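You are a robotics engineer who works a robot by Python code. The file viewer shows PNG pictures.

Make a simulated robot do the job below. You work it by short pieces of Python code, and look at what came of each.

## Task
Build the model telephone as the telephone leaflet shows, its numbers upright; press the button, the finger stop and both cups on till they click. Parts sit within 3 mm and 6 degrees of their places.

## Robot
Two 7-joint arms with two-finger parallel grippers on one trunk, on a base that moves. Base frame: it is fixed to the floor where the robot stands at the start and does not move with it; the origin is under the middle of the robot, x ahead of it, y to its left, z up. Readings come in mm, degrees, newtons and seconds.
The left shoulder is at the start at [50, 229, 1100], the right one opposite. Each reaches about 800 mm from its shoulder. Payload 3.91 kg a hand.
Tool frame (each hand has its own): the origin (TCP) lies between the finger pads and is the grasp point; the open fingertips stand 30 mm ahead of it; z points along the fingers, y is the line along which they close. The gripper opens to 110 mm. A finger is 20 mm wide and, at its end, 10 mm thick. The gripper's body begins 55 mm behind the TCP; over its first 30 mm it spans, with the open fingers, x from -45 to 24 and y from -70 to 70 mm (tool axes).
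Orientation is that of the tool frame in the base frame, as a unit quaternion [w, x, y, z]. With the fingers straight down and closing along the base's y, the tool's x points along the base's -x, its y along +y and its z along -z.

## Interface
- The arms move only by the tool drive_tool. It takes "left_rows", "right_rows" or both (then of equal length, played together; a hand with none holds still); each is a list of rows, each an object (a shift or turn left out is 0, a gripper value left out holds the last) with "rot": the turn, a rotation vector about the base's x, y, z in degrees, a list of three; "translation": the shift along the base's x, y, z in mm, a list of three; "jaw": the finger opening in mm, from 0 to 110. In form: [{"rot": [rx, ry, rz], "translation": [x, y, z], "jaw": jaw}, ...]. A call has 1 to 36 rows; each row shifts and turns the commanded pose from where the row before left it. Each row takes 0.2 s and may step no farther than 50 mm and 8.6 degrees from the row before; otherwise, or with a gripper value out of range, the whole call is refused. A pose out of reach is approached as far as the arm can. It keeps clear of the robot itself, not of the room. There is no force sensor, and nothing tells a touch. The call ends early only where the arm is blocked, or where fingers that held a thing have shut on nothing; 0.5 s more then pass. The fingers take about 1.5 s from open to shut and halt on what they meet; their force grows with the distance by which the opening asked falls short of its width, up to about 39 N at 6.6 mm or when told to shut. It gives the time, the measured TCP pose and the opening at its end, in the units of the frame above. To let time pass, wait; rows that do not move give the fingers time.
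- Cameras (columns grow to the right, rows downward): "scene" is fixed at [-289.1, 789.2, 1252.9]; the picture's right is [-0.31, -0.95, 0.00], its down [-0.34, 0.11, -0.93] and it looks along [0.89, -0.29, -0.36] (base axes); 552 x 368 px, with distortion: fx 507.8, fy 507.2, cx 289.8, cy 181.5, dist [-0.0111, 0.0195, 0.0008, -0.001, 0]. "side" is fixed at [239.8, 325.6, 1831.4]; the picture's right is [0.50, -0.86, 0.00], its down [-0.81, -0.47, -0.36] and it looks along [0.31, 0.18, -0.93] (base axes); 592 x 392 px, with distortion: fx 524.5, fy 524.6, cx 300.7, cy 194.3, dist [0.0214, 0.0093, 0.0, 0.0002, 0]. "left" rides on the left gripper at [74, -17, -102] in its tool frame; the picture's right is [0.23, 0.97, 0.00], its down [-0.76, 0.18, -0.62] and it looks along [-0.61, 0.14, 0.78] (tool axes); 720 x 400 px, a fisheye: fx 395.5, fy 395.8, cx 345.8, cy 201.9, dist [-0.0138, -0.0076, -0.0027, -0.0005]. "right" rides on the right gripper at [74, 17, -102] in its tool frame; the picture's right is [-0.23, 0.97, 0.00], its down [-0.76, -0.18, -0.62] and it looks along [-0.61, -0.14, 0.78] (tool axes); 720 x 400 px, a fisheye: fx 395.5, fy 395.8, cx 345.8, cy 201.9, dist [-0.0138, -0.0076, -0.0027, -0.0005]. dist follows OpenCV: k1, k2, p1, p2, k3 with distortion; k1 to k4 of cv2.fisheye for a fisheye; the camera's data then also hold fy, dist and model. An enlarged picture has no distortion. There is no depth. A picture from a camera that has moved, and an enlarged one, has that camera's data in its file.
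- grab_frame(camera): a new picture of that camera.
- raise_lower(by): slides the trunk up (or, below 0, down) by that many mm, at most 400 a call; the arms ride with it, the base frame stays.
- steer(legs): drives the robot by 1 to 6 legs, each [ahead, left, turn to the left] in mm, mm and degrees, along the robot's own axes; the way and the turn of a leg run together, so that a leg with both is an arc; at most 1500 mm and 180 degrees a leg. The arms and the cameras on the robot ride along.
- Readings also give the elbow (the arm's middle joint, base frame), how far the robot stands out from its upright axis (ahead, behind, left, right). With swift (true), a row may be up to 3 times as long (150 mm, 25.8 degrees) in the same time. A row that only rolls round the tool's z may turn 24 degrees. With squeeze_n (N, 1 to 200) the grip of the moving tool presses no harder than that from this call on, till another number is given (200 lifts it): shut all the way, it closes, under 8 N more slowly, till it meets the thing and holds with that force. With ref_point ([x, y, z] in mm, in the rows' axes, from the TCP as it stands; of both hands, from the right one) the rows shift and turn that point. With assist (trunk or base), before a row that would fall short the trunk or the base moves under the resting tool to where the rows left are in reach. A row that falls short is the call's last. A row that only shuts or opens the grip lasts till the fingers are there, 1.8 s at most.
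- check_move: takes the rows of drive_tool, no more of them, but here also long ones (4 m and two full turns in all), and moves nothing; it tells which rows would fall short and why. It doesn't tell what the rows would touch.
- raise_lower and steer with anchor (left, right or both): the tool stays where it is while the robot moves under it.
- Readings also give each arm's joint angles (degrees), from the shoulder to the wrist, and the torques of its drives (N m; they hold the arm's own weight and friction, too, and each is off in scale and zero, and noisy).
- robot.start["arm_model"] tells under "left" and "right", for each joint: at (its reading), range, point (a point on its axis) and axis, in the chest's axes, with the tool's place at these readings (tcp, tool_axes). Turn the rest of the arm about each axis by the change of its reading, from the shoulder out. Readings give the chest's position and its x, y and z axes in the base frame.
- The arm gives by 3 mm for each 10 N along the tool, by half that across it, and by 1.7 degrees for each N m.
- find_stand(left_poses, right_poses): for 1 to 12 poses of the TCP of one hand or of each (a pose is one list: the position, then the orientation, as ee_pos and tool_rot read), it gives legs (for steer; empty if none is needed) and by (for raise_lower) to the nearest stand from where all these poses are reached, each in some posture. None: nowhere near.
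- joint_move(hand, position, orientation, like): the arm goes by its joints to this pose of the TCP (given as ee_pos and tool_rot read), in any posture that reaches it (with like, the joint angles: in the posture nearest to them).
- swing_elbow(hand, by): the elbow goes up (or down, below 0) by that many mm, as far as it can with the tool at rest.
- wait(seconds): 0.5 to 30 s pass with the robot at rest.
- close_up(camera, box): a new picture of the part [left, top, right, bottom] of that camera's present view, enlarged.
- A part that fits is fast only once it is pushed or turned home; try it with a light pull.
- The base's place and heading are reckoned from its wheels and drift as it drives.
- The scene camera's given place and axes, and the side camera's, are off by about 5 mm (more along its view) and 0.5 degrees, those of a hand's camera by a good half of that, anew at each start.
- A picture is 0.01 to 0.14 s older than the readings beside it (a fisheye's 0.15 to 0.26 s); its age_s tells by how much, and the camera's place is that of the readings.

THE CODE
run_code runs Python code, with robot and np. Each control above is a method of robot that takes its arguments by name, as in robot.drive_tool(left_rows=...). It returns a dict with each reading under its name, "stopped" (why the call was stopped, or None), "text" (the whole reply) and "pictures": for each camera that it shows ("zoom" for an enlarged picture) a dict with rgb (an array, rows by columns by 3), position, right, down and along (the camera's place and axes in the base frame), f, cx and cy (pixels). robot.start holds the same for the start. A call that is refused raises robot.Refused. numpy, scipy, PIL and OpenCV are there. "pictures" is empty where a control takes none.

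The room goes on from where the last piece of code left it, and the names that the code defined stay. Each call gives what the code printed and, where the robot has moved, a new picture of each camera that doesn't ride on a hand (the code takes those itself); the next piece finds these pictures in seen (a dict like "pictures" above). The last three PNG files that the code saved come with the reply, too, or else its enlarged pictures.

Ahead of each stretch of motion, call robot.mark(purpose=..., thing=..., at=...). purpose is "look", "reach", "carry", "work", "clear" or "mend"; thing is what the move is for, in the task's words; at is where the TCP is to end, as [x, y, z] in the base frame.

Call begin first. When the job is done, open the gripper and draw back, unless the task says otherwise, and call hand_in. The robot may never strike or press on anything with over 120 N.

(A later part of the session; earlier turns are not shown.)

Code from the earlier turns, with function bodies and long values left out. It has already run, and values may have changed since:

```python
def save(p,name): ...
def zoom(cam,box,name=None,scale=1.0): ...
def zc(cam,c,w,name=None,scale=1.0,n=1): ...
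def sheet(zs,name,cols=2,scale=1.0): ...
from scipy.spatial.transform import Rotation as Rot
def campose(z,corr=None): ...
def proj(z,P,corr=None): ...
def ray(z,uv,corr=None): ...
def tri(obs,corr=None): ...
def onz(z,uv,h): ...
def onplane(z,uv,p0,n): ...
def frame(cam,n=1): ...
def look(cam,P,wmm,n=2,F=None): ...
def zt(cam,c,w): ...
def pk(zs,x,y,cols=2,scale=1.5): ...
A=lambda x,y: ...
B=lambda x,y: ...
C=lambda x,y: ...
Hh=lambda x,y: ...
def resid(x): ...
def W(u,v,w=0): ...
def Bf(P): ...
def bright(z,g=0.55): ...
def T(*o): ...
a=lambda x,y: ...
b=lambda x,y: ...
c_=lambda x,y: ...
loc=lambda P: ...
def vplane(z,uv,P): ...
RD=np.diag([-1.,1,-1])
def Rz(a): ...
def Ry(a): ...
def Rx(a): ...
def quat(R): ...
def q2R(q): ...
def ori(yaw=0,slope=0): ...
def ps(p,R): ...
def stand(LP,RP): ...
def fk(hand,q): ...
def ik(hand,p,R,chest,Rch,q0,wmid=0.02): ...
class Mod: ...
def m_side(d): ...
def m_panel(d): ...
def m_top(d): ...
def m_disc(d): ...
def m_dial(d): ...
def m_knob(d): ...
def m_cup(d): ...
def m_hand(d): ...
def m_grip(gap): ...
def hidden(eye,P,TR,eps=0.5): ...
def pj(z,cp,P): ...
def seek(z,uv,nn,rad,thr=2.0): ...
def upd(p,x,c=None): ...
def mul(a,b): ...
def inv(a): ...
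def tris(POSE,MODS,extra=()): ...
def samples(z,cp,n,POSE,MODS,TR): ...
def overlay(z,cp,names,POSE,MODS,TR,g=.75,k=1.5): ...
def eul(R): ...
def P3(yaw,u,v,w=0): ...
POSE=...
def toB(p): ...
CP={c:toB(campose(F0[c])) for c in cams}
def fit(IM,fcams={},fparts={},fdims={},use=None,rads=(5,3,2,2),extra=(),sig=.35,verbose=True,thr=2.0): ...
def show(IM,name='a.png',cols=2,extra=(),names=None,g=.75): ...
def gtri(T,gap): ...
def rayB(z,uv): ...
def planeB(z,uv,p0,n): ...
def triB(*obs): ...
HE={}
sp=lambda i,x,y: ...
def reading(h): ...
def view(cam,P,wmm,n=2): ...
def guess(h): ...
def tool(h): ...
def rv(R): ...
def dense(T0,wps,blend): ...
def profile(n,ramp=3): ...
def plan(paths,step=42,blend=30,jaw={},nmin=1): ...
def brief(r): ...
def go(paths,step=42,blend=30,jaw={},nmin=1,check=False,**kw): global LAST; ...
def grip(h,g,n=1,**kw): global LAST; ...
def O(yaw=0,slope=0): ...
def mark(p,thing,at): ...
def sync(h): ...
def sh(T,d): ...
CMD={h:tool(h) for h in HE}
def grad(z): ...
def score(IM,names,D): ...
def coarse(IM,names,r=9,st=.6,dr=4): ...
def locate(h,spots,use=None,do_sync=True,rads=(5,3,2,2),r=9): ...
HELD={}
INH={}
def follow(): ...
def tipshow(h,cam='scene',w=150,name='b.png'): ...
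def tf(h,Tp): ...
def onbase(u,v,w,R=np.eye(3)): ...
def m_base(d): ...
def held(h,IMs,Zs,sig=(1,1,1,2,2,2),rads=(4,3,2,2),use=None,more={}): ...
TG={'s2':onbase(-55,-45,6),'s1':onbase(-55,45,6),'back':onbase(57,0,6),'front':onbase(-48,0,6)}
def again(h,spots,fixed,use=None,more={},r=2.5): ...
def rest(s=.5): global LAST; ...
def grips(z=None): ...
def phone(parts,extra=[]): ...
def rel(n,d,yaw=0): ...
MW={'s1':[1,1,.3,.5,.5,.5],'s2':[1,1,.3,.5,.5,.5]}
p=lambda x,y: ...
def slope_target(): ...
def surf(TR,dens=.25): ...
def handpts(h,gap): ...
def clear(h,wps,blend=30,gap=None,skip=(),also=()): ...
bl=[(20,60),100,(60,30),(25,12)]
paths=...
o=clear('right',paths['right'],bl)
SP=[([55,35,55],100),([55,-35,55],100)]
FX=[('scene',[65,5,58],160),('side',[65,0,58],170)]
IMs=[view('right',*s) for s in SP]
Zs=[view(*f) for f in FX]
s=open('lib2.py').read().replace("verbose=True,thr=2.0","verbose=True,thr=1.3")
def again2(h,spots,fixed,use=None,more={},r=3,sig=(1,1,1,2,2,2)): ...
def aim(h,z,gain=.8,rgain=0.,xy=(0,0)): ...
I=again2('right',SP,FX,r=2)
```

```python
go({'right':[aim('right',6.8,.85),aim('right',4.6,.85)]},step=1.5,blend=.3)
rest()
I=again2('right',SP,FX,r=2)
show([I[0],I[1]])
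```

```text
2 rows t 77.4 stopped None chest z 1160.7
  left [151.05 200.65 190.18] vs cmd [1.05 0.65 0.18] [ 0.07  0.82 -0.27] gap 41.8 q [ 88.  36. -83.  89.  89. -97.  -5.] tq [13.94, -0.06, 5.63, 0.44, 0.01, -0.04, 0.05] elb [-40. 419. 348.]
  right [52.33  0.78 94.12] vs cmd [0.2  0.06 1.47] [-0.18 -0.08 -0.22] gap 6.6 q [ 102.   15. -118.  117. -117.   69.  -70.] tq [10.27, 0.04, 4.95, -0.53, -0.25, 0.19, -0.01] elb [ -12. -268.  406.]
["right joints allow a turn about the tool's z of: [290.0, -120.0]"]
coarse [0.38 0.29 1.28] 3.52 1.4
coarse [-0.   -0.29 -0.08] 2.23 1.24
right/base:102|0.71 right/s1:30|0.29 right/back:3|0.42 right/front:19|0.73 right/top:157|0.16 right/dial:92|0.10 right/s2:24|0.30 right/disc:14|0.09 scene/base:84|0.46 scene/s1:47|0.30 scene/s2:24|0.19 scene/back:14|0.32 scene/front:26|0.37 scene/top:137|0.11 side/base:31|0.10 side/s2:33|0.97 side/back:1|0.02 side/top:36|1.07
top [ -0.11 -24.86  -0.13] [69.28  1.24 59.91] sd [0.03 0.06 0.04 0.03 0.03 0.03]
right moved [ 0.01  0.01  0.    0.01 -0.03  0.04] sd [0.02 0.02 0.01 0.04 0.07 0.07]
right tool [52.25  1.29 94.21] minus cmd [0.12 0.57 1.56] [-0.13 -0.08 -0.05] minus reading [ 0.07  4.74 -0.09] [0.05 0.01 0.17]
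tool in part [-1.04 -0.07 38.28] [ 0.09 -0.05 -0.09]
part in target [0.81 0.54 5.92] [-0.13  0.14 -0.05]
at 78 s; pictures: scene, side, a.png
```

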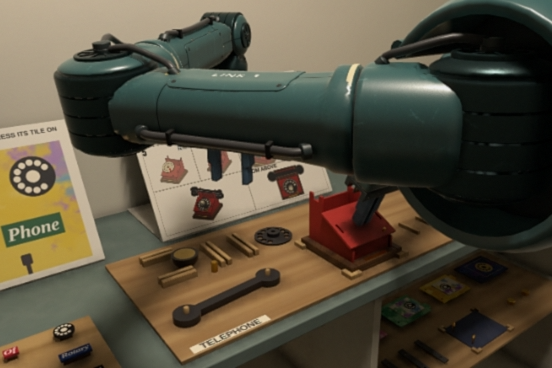

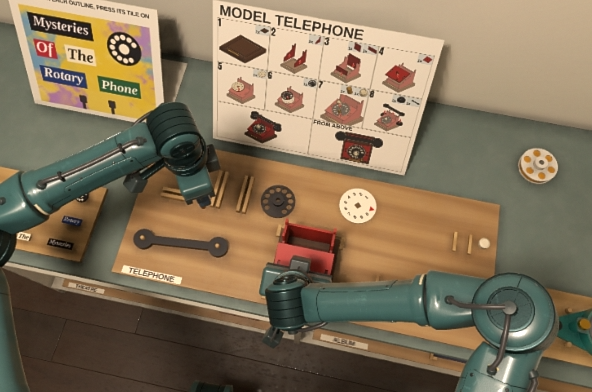

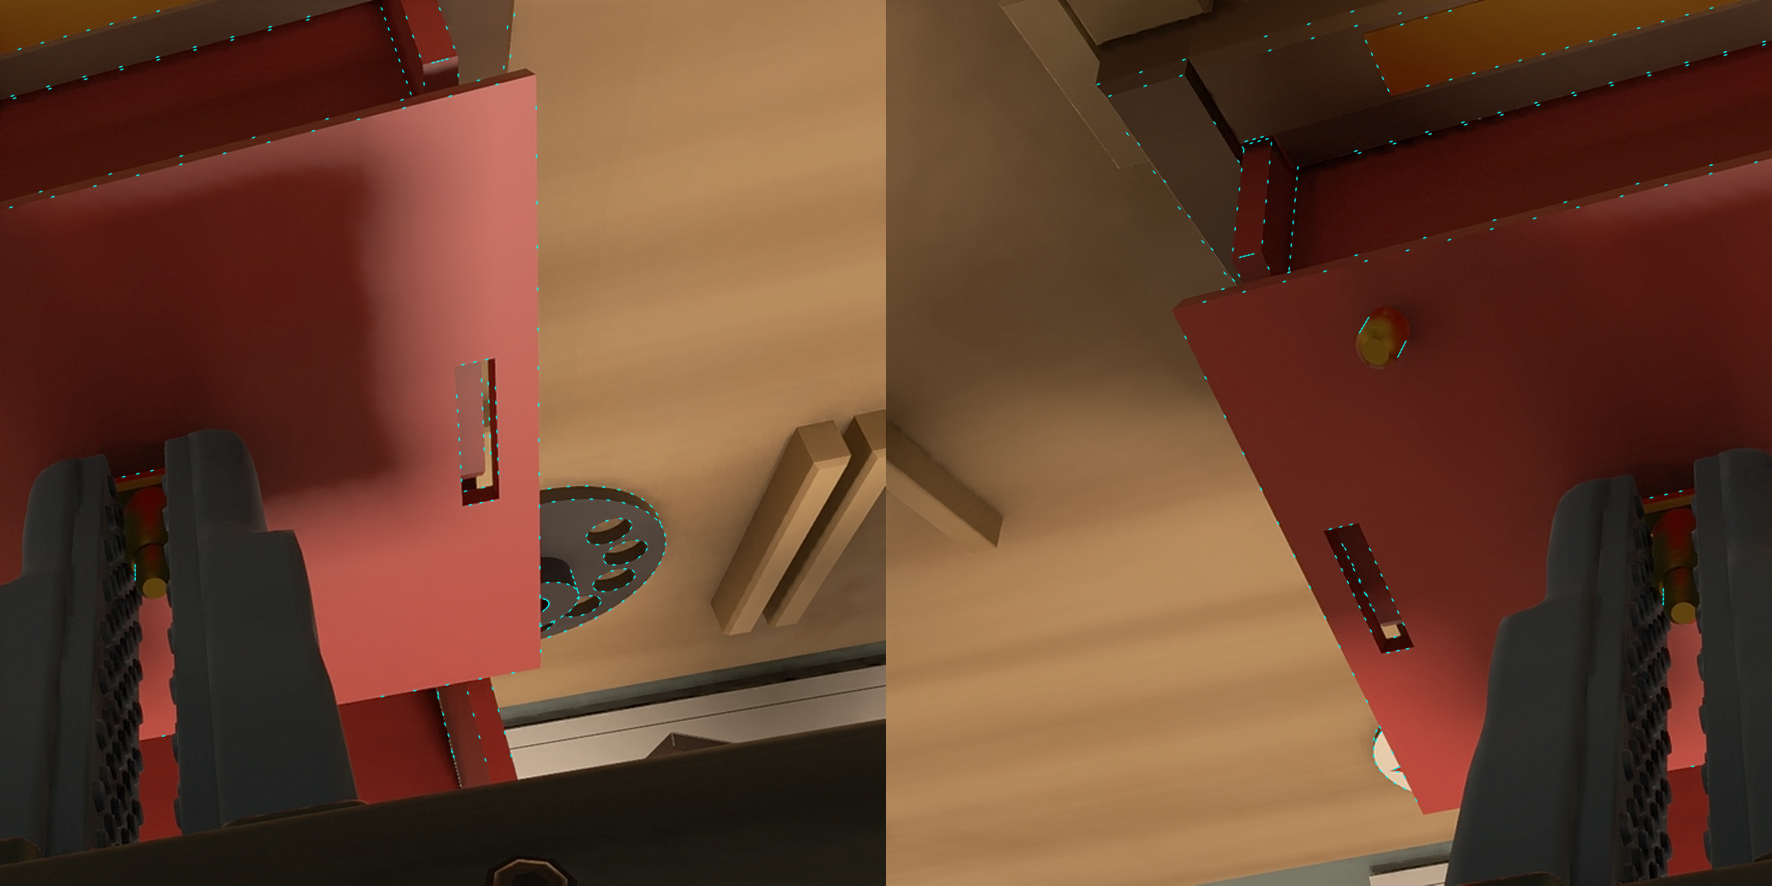

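```python
go({'right':[aim('right',7.6,.3),aim('right',7.8,1.1)]},step=1.5,blend=.3)
rest()
I=again2('right',SP,FX,r=2,more=MW)
TGn=slope_target()
show([I[0],I[1]])
```

```text
2 rows t 78.6 stopped None chest z 1160.7
  left [151.15 200.62 190.08] vs cmd [1.15 0.62 0.08] [ 0.07  0.82 -0.27] gap 41.8 q [ 88.  36. -83.  89.  89. -97.  -5.] tq [14.05, -0.11, 5.54, 0.37, 0.01, -0.04, 0.07] elb [-40. 419. 348.]
  right [50.07  1.07 94.51] vs cmd [-0.58  0.38 -1.02] [ 0.06 -0.03 -0.15] gap 6.6 q [ 102.   15. -118.  117. -117.   69.  -70.] tq [11.09, 0.98, 5.55, -0.33, -0.28, 0.27, -0.05] elb [ -11. -269.  408.]
["right joints allow a turn about the tool's z of: [290.0, -120.0]"]
coarse [-0.41 -0.18 -0.34] 3.5 1.71
coarse [-0.2   0.25  0.63] 2.26 1.25
right/base:102|0.55 right/s1:34|0.23 right/back:3|0.44 right/front:17|0.58 right/top:156|0.15 right/dial:94|0.08 right/s2:22|0.18 right/disc:12|0.06 scene/base:85|0.49 scene/s1:63|0.14 scene/s2:18|0.05 scene/back:14|0.32 scene/front:25|0.42 scene/top:136|0.15 side/base:34|0.15 side/s2:33|0.24 side/back:1|0.04 side/top:38|1.14
top [  0.01 -24.8   -0.15] [67.21  0.24 60.57] sd [0.03 0.06 0.04 0.04 0.03 0.04]
s1 [-0.15  0.08 -0.42] [31.97 45.95  6.1 ] sd [0.15 0.07 0.09 0.06 0.08 0.05]
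s2 [-0.    0.19 -0.23] [ 31.93 -44.31   6.03] sd [0.08 0.14 0.09 0.11 0.06 0.13]
right moved [ 0.01  0.02 -0.    0.02 -0.02  0.07] sd [0.03 0.02 0.01 0.05 0.08 0.08]
right tool [50.22  0.18 94.84] minus cmd [-0.42 -0.52 -0.69] [0.13 0.04 0.03] minus reading [0.2  3.75 0.15] [0.07 0.07 0.18]
tool in part [-1.05 -0.1  38.24] [ 0.11 -0.07 -0.1 ]
part in target [-0.79 -0.47  7.39] [-0.02  0.2  -0.07]
tabs [71.01 45.79 54.22] [ 71.06 -44.46  54.07] 90.2555605453279 0.02699352683853707
at 79 s; pictures: scene, side, a.png
```

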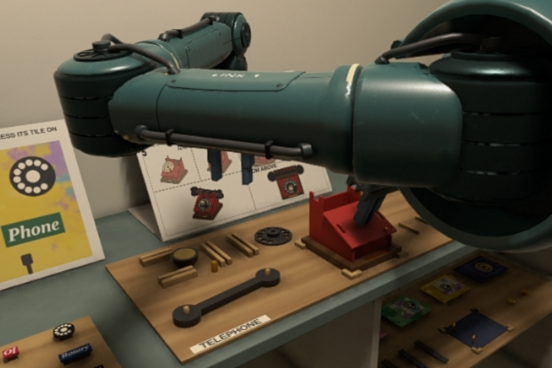

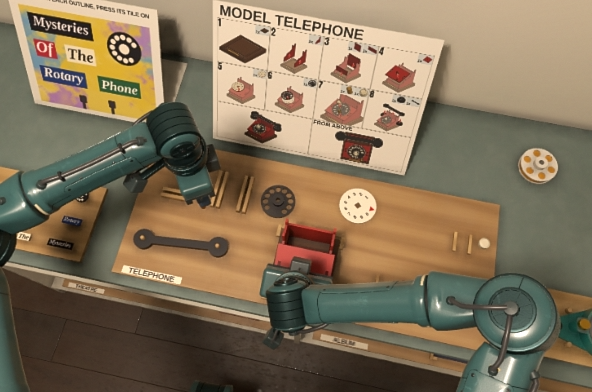

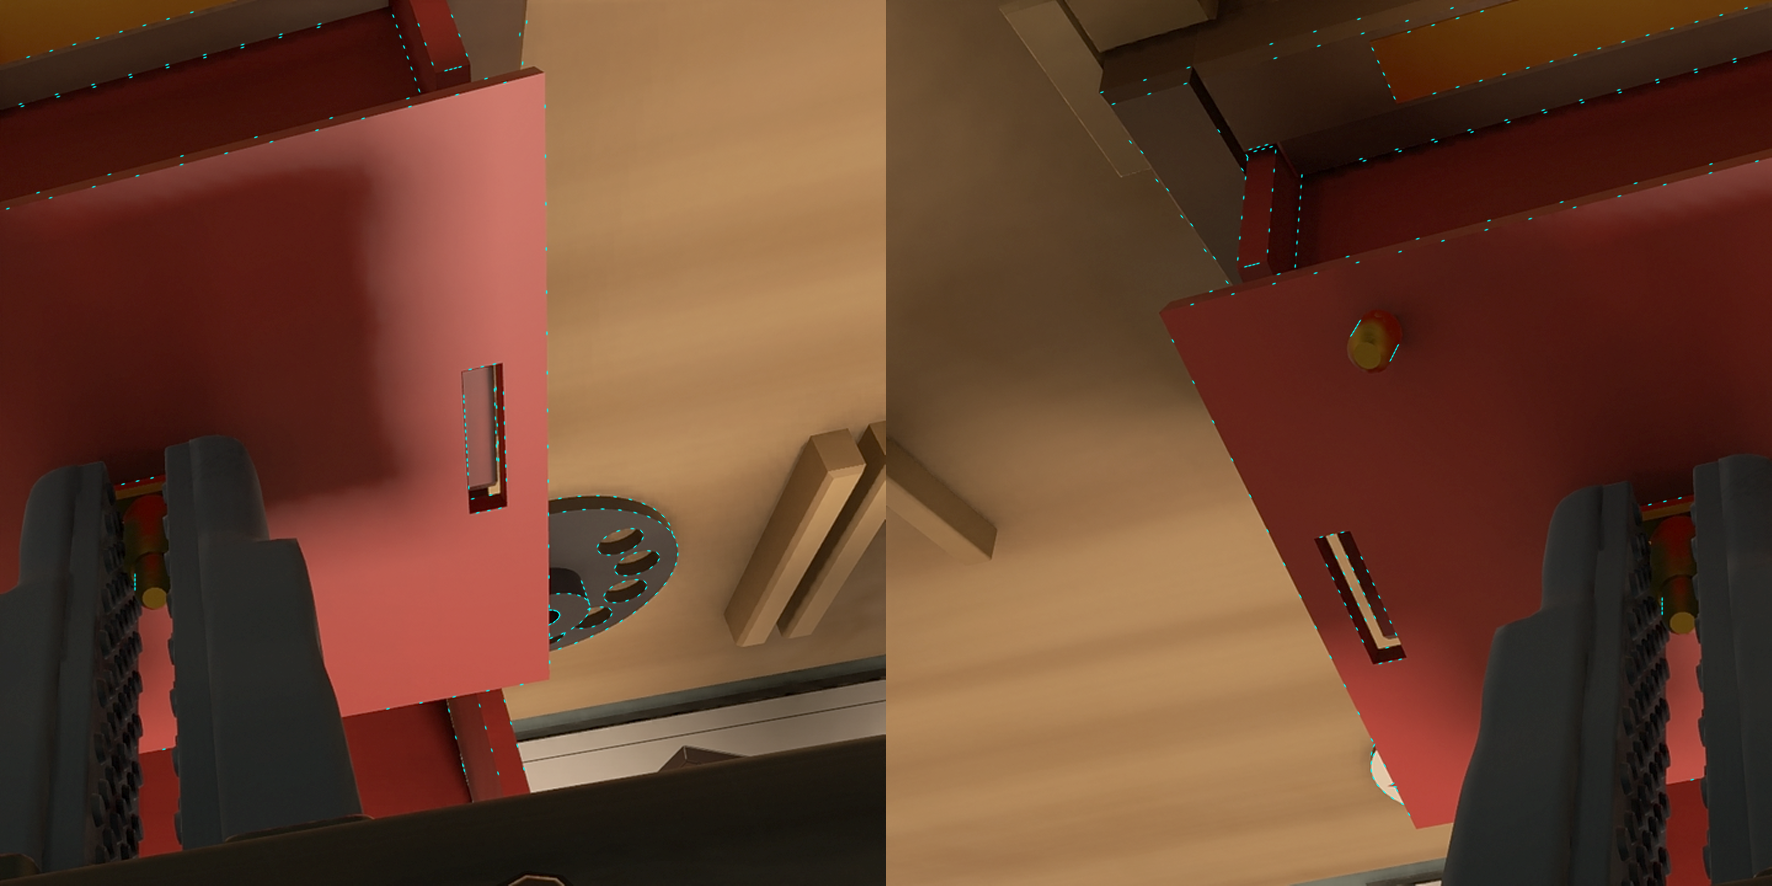

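```python
go({'right':[aim('right',6.9,.8),aim('right',4.2,.8)]},step=1.3,blend=.3)
rest()
I=again2('right',SP,FX,r=2)
show([I[0],I[1]])
```

```text
4 rows t 80.1 stopped None chest z 1160.7
  left [151.15 200.62 190.08] vs cmd [1.15 0.62 0.08] [ 0.07  0.82 -0.27] gap 41.8 q [ 88.  36. -83.  89.  89. -97.  -5.] tq [14.1, 0.0, 5.63, 0.35, 0.03, -0.05, 0.07] elb [-40. 419. 348.]
  right [52.31  0.42 91.54] vs cmd [ 0.17 -0.13 -0.67] [-0.07 -0.07 -0.18] gap 6.6 q [ 102.   15. -119.  117. -118.   68.  -70.] tq [10.69, 0.15, 5.58, -0.25, -0.38, 0.24, -0.02] elb [ -10. -271.  406.]
["right joints allow a turn about the tool's z of: [290.0, -120.0]"]
coarse [-0.18  0.71 -0.16] 3.4 1.45
coarse [ 0. -0.  0.] 2.34 1.31
right/base:110|0.58 right/s1:28|0.22 right/back:3|0.26 right/front:18|0.73 right/top:149|0.19 right/dial:92|0.11 right/s2:26|0.10 right/disc:18|0.10 scene/base:87|0.50 scene/s1:53|0.15 scene/s2:24|0.23 scene/back:13|0.27 scene/front:9|0.18 scene/top:126|0.10 side/base:31|0.19 side/s2:33|0.23 side/top:38|1.00
top [  0.01 -24.81  -0.12] [68.97  1.23 57.56] sd [0.03 0.06 0.04 0.03 0.03 0.03]
right moved [ 0.    0.01 -0.    0.02  0.01  0.07] sd [0.02 0.02 0.01 0.04 0.06 0.07]
right tool [51.95  1.19 91.85] minus cmd [-0.2   0.64 -0.36] [-0.03 -0.01  0.02] minus reading [-0.08  4.49  0.46] [0.04 0.06 0.19]
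tool in part [-1.06 -0.06 38.28] [ 0.08 -0.06 -0.1 ]
part in target [-0.47  0.52  3.92] [-0.01  0.19 -0.04]
at 81 s; pictures: scene, side, a.png
```

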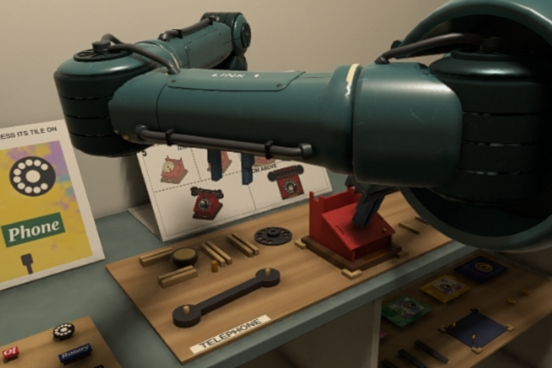

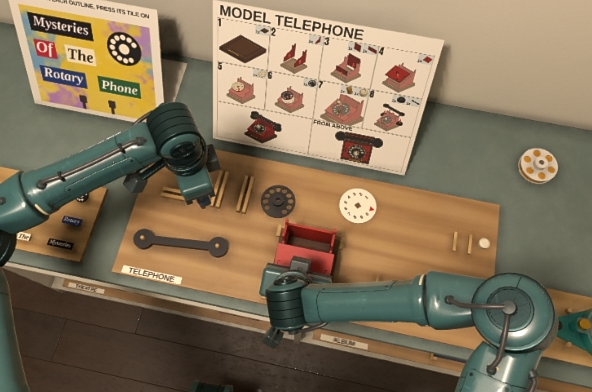

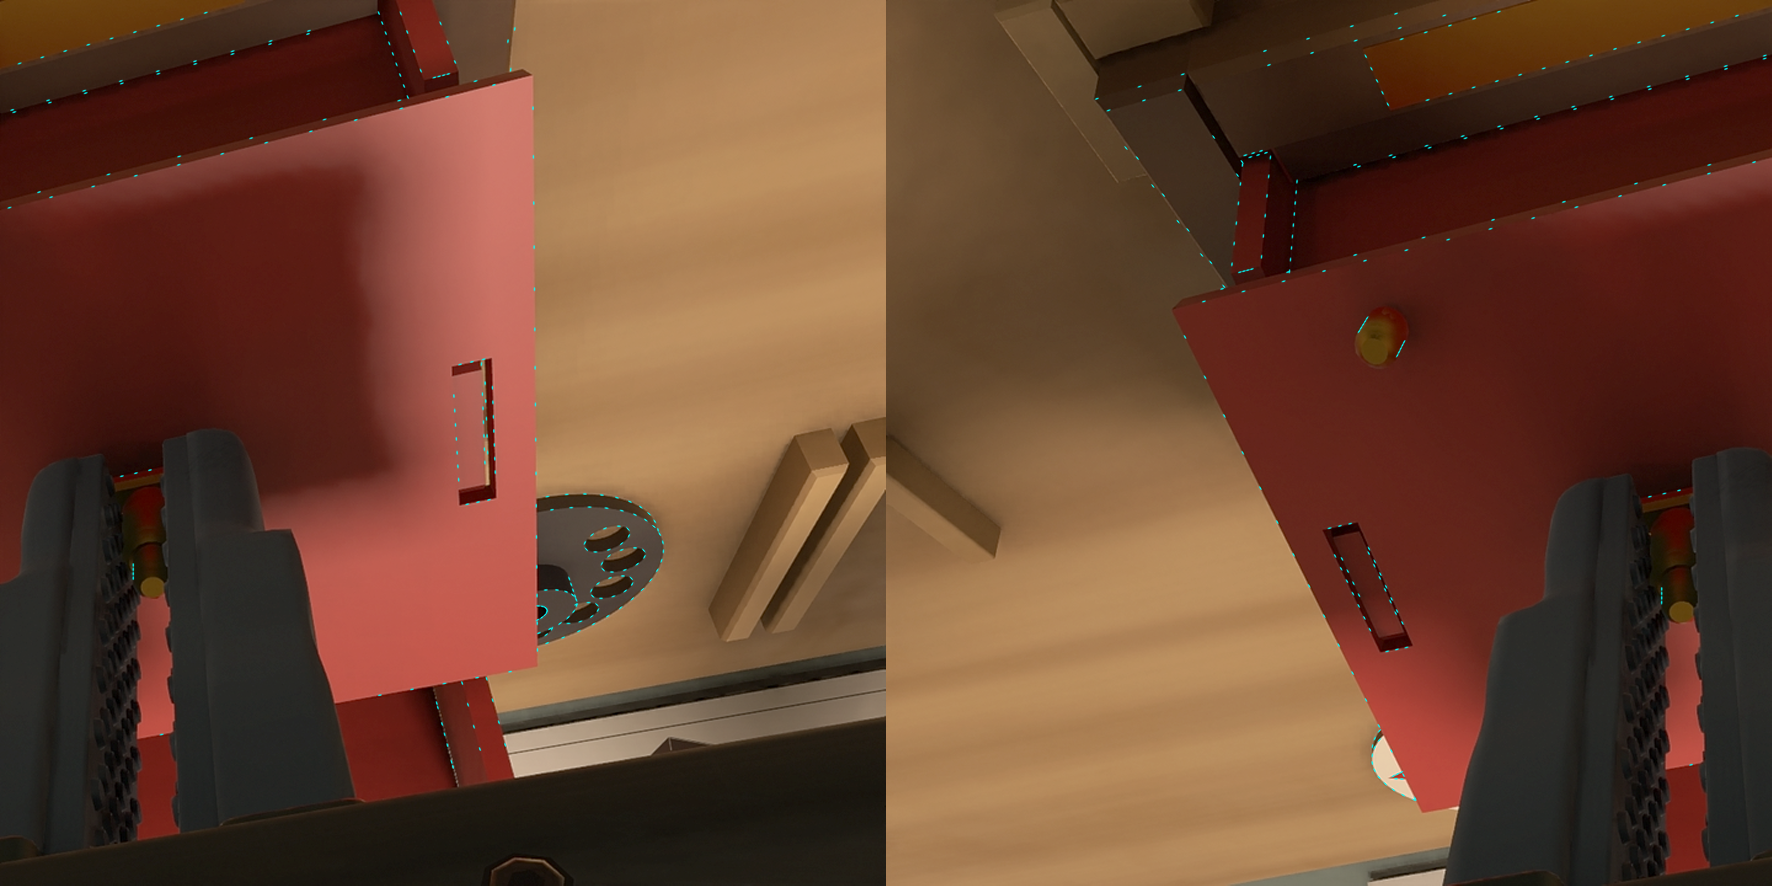

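```python
go({'right':[aim('right',-.3,.6)]},step=2.2)
rest()
I=again2('right',SP,FX,r=2)
show([I[1],I[2]])
```

```text
2 rows t 81.4 stopped None chest z 1160.7
  left [150.96 200.68 190.18] vs cmd [0.96 0.68 0.18] [ 0.07  0.82 -0.27] gap 41.8 q [ 88.  36. -83.  89.  89. -97.  -5.] tq [13.98, -0.02, 5.64, 0.24, 0.02, -0.02, 0.06] elb [-40. 419. 348.]
  right [54.98 -0.15 88.15] vs cmd [ 0.99 -1.02  0.01] [-0.04 -0.06 -0.19] gap 6.6 q [ 101.   15. -119.  116. -118.   68.  -70.] tq [10.42, 0.66, 4.79, -0.68, -0.31, 0.23, -0.06] elb [ -11. -268.  403.]
["right joints allow a turn about the tool's z of: [290.0, -120.0]"]
coarse [ 0.32 -0.82  0.52] 3.37 1.37
coarse [ 0. -0.  0.] 2.2 1.31
right/base:108|0.41 right/s1:34|2.20 right/back:3|1.16 right/front:14|0.14 right/top:138|0.21 right/dial:101|0.12 right/s2:28|0.62 right/disc:18|0.75 scene/base:84|0.46 scene/s1:61|1.04 scene/s2:26|0.46 scene/back:13|0.30 scene/front:8|0.22 scene/top:110|0.09 side/base:32|0.20 side/s2:33|1.33 side/back:1|0.00 side/top:36|1.36
top [ -0.   -25.06  -0.09] [71.24 -0.06 54.34] sd [0.04 0.07 0.04 0.04 0.04 0.04]
right moved [ 0.12 -0.03  0.06  0.12 -0.55 -0.38] sd [0.03 0.02 0.01 0.05 0.09 0.08]
right tool [54.1  -0.02 88.62] minus cmd [ 0.11 -0.9   0.48] [-0.09 -0.17 -0.04] minus reading [-0.86  4.58  1.03] [-0.02 -0.11  0.04]
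tool in part [-1.01  0.01 38.31] [-0.01  0.02 -0.12]
part in target [ 0.24 -0.77  0.05] [-0.01 -0.06 -0.02]
at 82 s; pictures: scene, side, a.png
```

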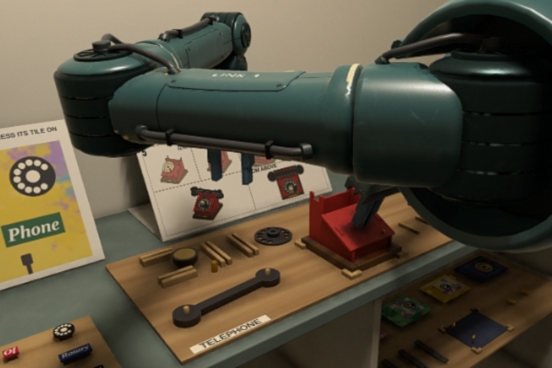

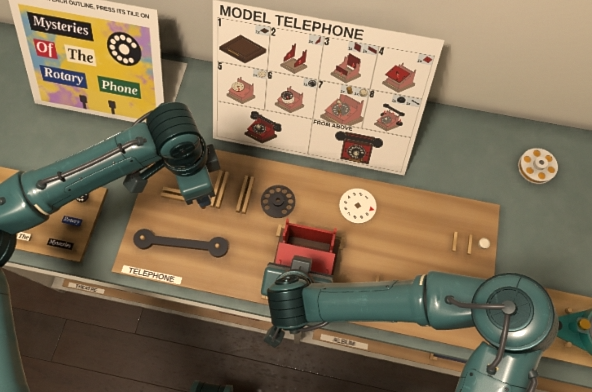

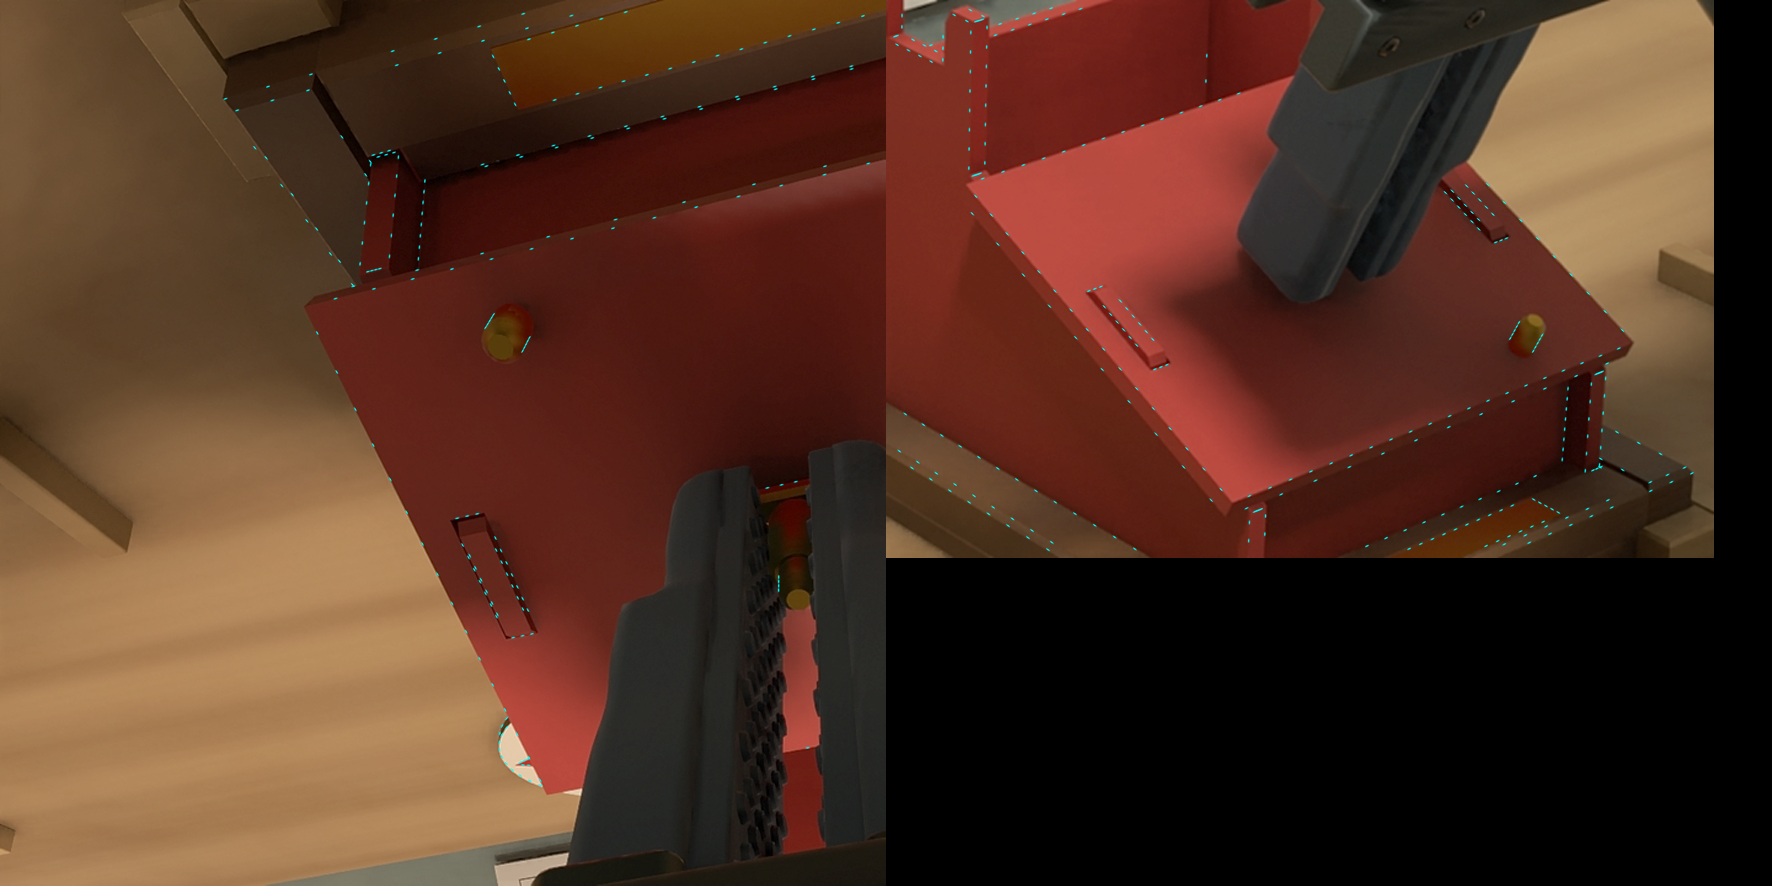

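```python
C0=CMD['right']; NS=TG['top'][0][:,2]
mark('clear','top plate',C0[1]+NS*50)
grip('right',24); HELD.pop('right')
GD=(O(-90),np.array([0,0,30.3]))
G=mul(POSE['disc'],GD)
mark('reach','number disc',G[1])
paths={'right':[sh(C0,NS*72),(O(-18,14),[105,-45,172]),sh(G,[-8,0,105]),sh(G,[0,0,14])]}
bl=[(35,30),(40,50),(50,50)]
o=clear('right',paths['right'],bl,gap=94)
assert o[2:,0].min()>11
go(paths,step=40,blend=bl,jaw={'right':[(.25,94)]})
rest(); CP['right']=mul(CMD['right'],HE['right'])
SPd=[([237,-82,3],120)]
IMs=locate('right',SPd,r=5)
print('to grasp',G[1]-CMD['right'][1])
Zs=phone(['s1','s2','back','front','top'])
show(IMs+[Zs[0],Zs[2],Zs[3]])
```

```text
t 82.7 right gap 24.5 None pos vs cmd [-0.45 -1.01  0.2 ]
hand clear [2, 20, 39, 55, 60, 57, 48, 42, 42, 41, 44, 48, 48, 44, 45, 53, 56, 60, 65, 69, 73, 66, 49, 31, 14]
13 rows t 85.9 stopped None chest z 1160.3
  left [151.15 200.62 190.08] vs cmd [1.15 0.62 0.08] [ 0.07  0.82 -0.27] gap 41.8 q [ 88.  36. -83.  89.  89. -97.  -5.] tq [13.88, -0.07, 5.57, 0.28, 0.02, -0.05, 0.05] elb [-40. 424. 347.]
  right [235.88 -80.27  43.82] vs cmd [-1.41  1.51 -0.48] [-0.1   0.06  0.2 ] gap 94.3 q [  86.   10. -110.   49.  -80.   72.  -99.] tq [15.61, 0.56, 4.48, -0.96, -0.07, 0.0, 0.0] elb [  -2. -244.  321.]
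["right joints allow a turn about the tool's z of: [280.0, -70.0]"]
coarse [-0.49 -1.09  0.91] 4.27 0.53
right/disc:108|0.05
right moved [-0.16  0.14  0.3   0.04  0.17 -0.14] sd [0.16 0.17 0.14 0.47 0.43 0.31]
right tool [237.88 -80.58  43.32] minus cmd [ 0.59  1.2  -0.98] [-0.16  0.14  0.3 ] minus reading [1.08 4.39 0.12] [-0.06  0.08  0.24]
to grasp [ -0.59  -1.2  -13.02]
scene/base:184|0.50 scene/s1:120|0.20 scene/s2:67|0.15 scene/back:34|0.50 scene/front:16|0.23 scene/top:298|0.15 side/base:231|0.25 side/s1:102|0.21 side/s2:125|0.30 side/top:191|0.34 side/back:72|0.39
base [ 0.    0.   -0.09] [86.95  0.71  0.  ] sd [0.02 0.02 0.02]
s1 [ 0.2   0.08 -0.21] [32.53 45.8   6.1 ] sd [0.08 0.05 0.05 0.04 0.04 0.05]
s2 [-0.1   0.24 -0.16] [ 32.21 -44.44   6.23] sd [0.05 0.07 0.04 0.05 0.03 0.06]
back [-0.66  1.15 -0.31] [142.7   -0.52   5.75] sd [0.11 0.36 0.11 0.24 0.05 0.1 ]
front [-0.23 -0.7  -0.18] [39.37  0.77  6.04] sd [0.84 0.78 0.88 0.75 0.82 1.  ]
top [  0.01 -25.09  -0.13] [71.09 -0.05 54.03] sd [0.03 0.05 0.03 0.03 0.02 0.03]
at 86 s; pictures: scene, side, a.png
```

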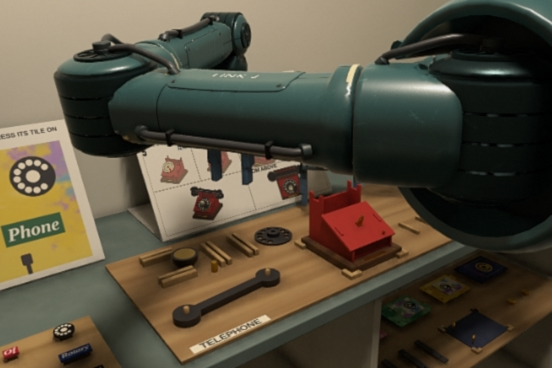

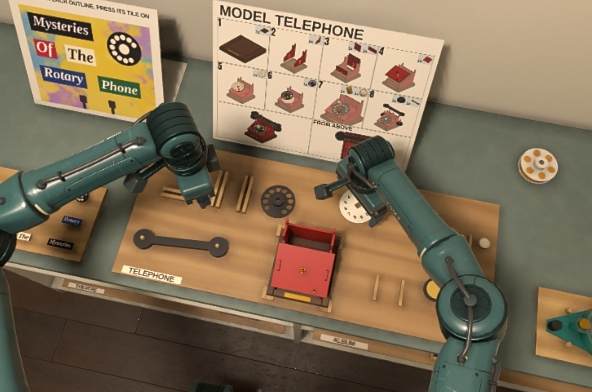

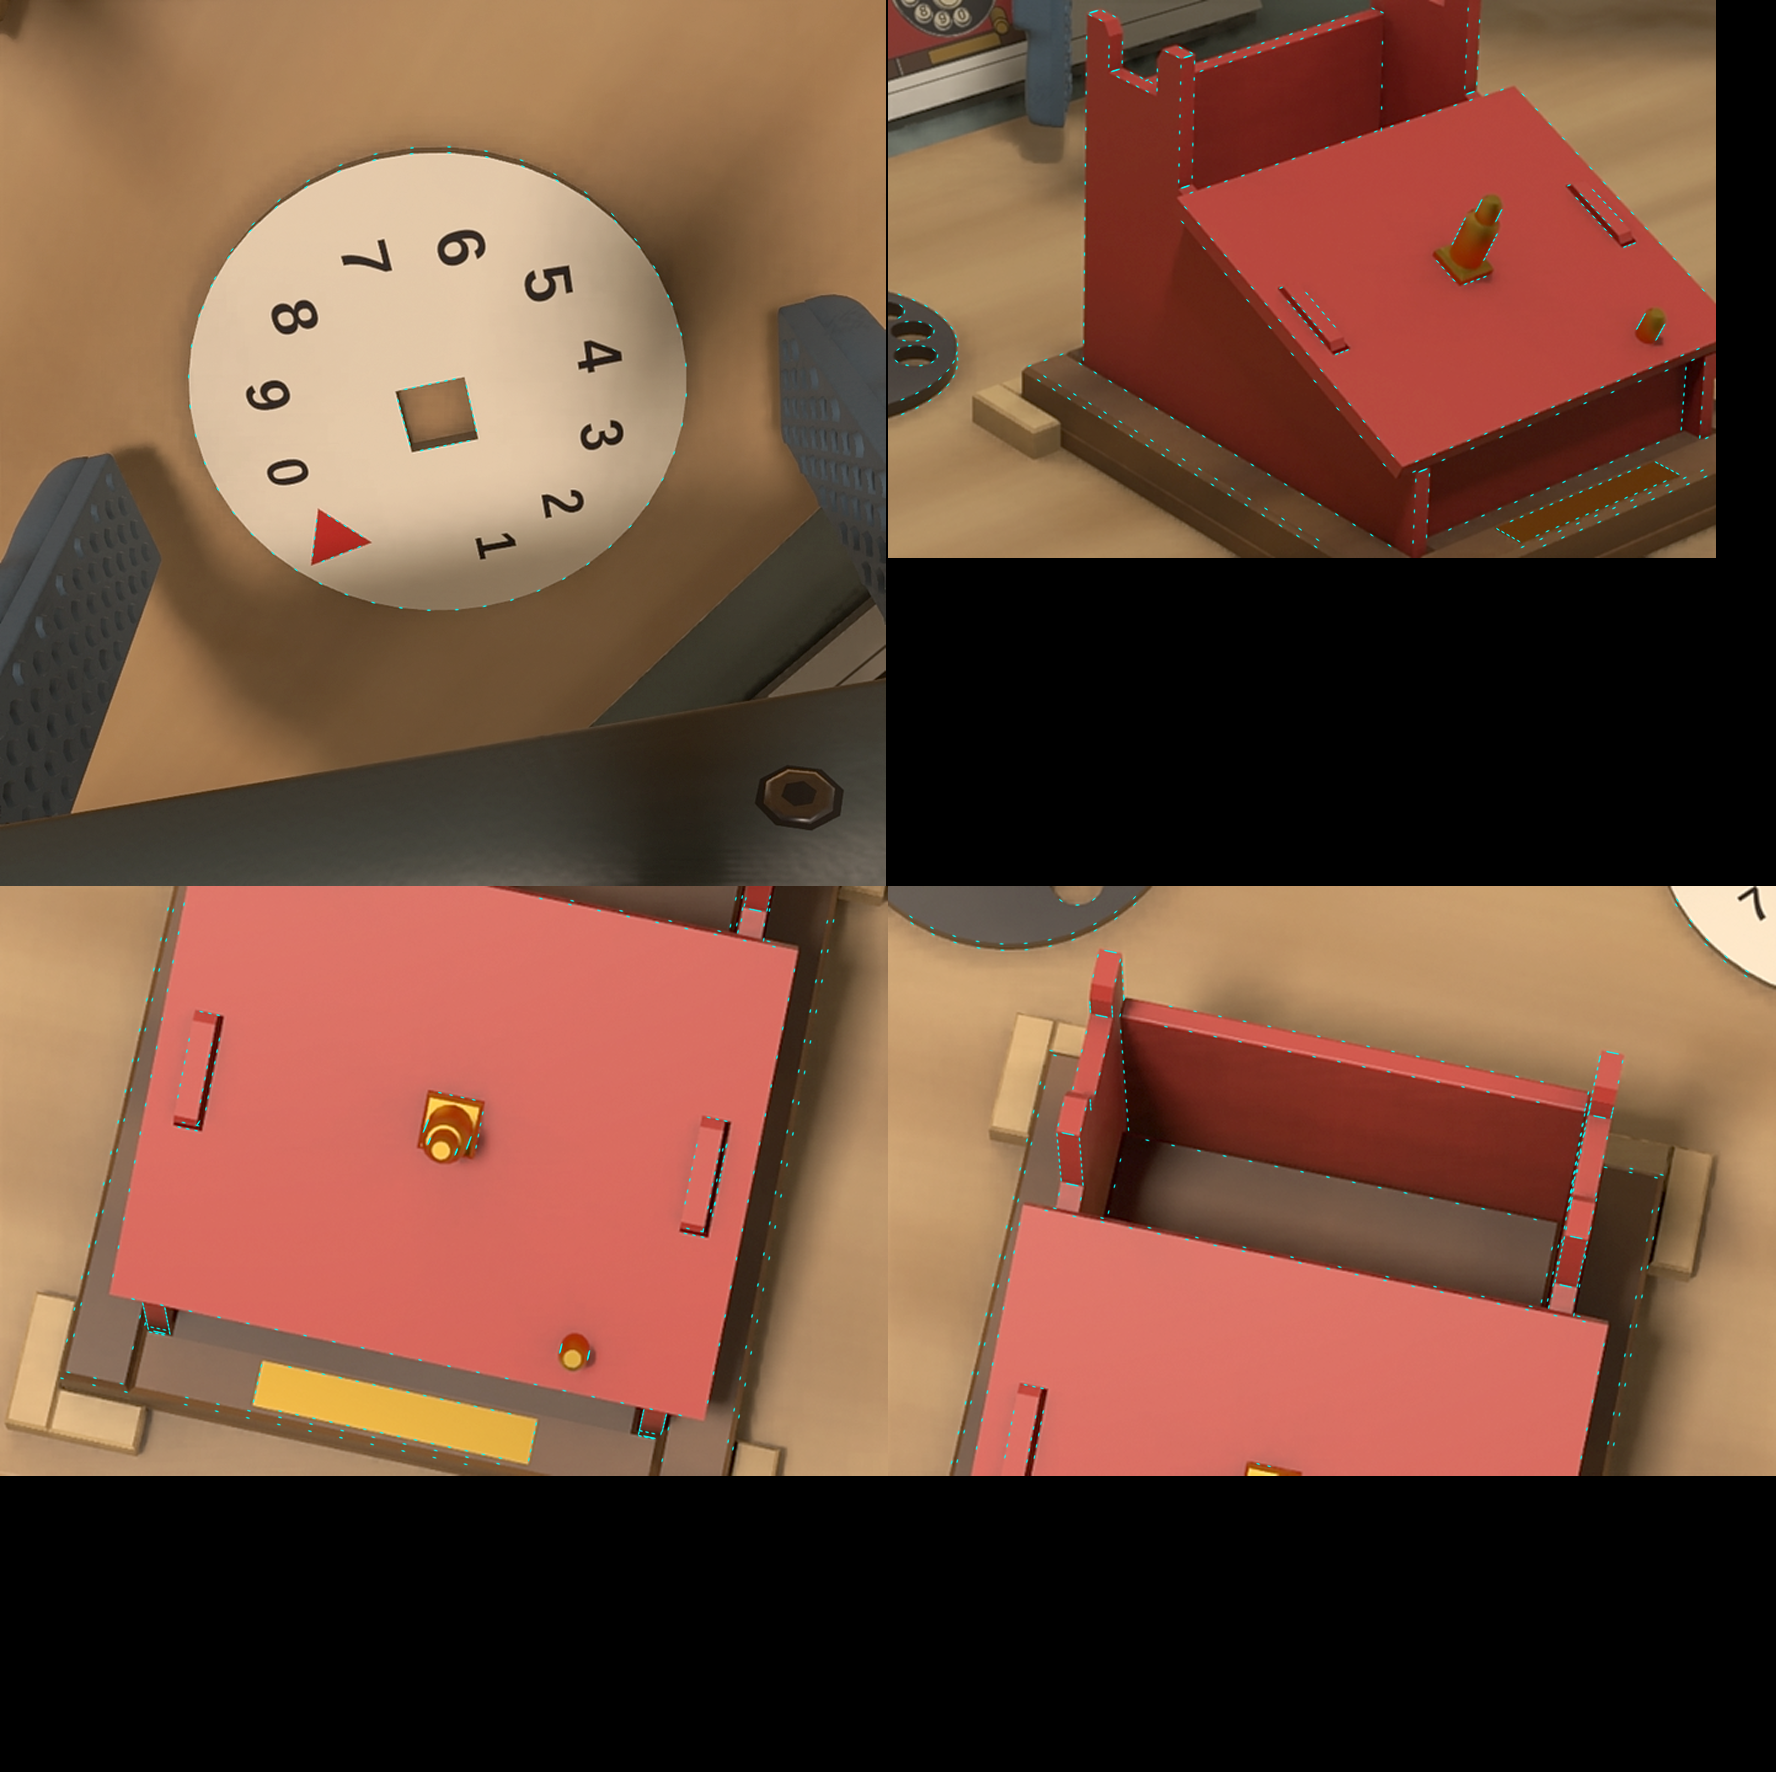

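```python
POSE['back']=P3(-.25,144.1,.25,5.85)
go({'right':[sh(G,[.15,.3,.1])]},step=7,jaw={'right':[(0,86)]})
rest(); CP['right']=mul(CMD['right'],HE['right'])
IMs=locate('right',SPd,r=3)
print('to grasp',G[1]-CMD['right'][1],rv(G[0]@CMD['right'][0].T))
show(IMs,cols=1); z=tipshow('right',w=150)
```

```text
2 rows t 87.8 stopped None chest z 1160.3
  left [151.15 200.62 190.08] vs cmd [1.15 0.62 0.08] [ 0.07  0.82 -0.27] gap 41.8 q [ 88.  36. -83.  89.  89. -97.  -5.] tq [13.95, -0.11, 5.7, 0.31, 0.01, -0.05, 0.06] elb [-40. 424. 347.]
  right [238.73 -81.19  31.32] vs cmd [1.29 0.29 0.92] [ 0.29 -0.18 -0.38] gap 86.3 q [  84.   10. -110.   49.  -80.   71.  -99.] tq [14.61, -0.49, 4.67, -1.52, 0.09, 0.11, -0.07] elb [  -4. -241.  318.]
["right joints allow a turn about the tool's z of: [270.0, -70.0]"]
coarse [-0.07 -0.97 -0.13] 4.21 0.85
right/disc:109|0.07
right moved [ 0.24 -0.13 -0.21  0.13 -0.6  -0.01] sd [0.15 0.16 0.15 0.42 0.38 0.3 ]
right tool [237.67 -80.83  30.37] minus cmd [ 0.22  0.66 -0.03] [ 0.24 -0.13 -0.21] minus reading [ 0.01  4.76 -0.83] [-0.05  0.05  0.17]
to grasp [-0.37 -0.96 -0.07] [-0.24  0.13  0.21]
at 88 s; pictures: scene, side, a.png, b.png
```

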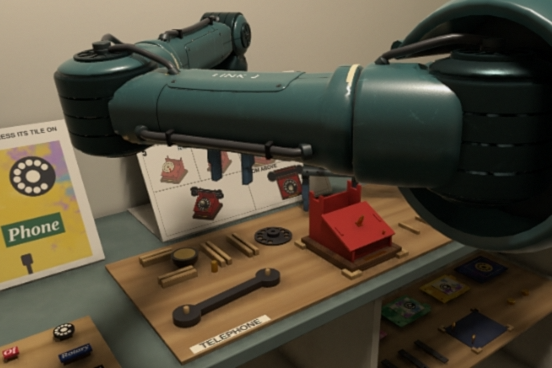

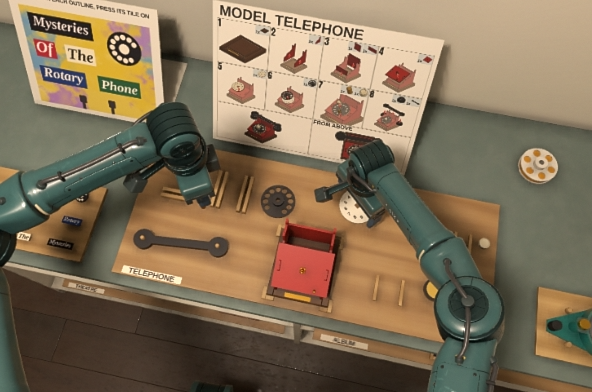

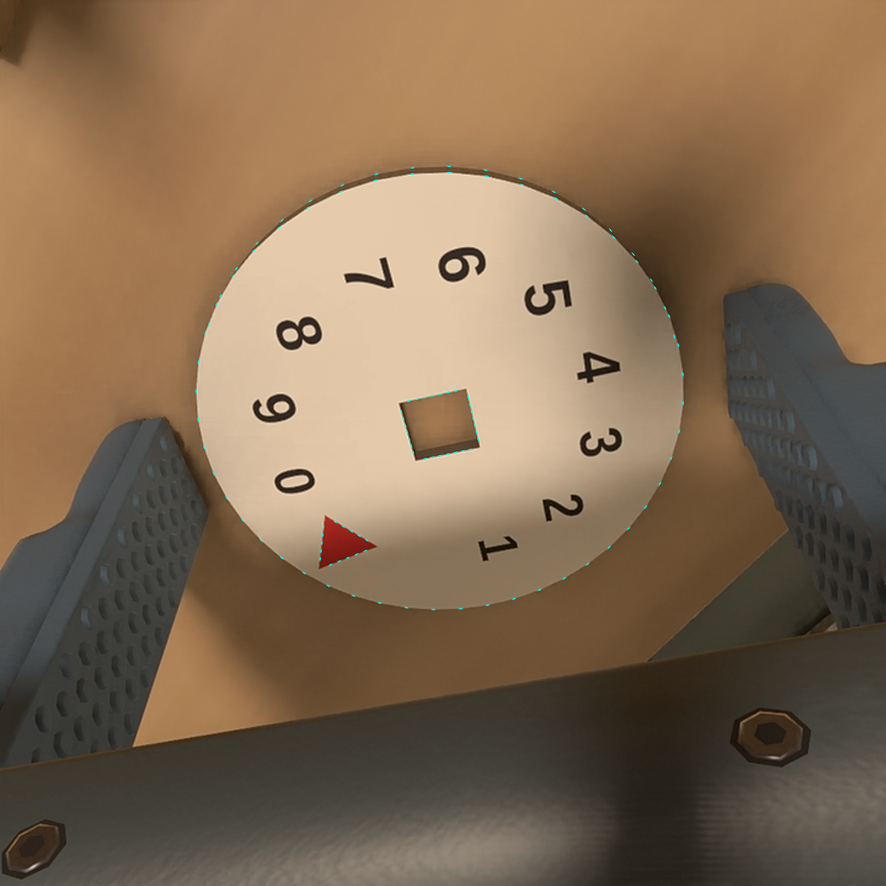

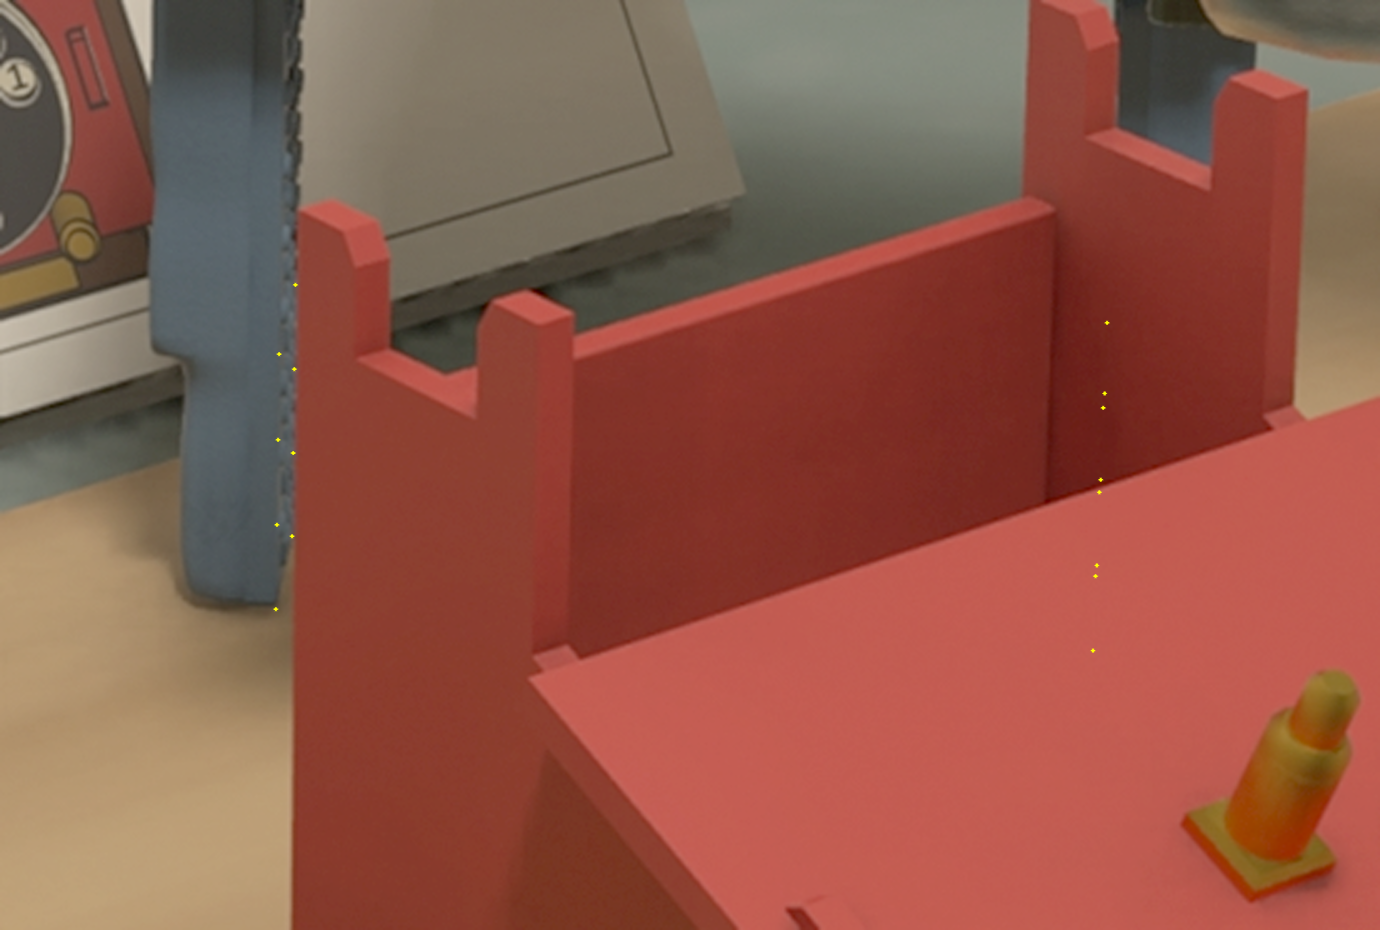

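```python
grip('right',0,squeeze_n=15)
HELD['right']='disc'
IMs=[view('right',*SPd[0])]
fit(IMs,{},{'disc':[1,1,2,2,2,.5]},use=['disc'],rads=(8,5,3,2))
INH['right']=mul(inv(tool('right')),POSE['disc']);x=inv(INH['right']);print(x[1],rv(x[0]@RD.T))
TG['disc']=mul(POSE['top'],(np.eye(3),np.array([0,0,4.])))
paths={'right':[sh(CMD['right'],[0,-5,132]),tf('right',(Ry(-12)@Rz(20),np.array([120,-35,148.]))),tf('right',rel('disc',[0,0,75])),tf('right',rel('disc',[0,0,27]))]}
bl=[(60,50),45,(35,30)]
o=clear('right',paths['right'],bl)
go(paths,step=34,blend=bl,check=True)
show(IMs,cols=1)
```

```text
t 89.3 right gap 74.7 None pos vs cmd [-0.09  0.03  0.1 ]
right/disc:100|0.06
disc [-0.   -0.01 46.36] [237.99 -81.06  -0.04] sd [0.17 0.18 0.16 0.04 0.06 0.13]
[-0.05  0.39 30.41] [  0.26  -0.14 -90.25]
hand clear [0, 19, 39, 58, 79, 78, 74, 68, 61, 53, 43, 38, 34, 33, 37, 42, 49, 50, 49, 49, 52, 53, 50, 41, 26]
part clear [0, 19, 39, 58, 60, 58, 54, 50, 44, 37, 31, 31, 32, 33, 35, 37, 38, 39, 40, 42, 47, 49, 41, 27, 7]
16 rows every row is in reach
at 89 s; pictures: scene, side, a.png
```

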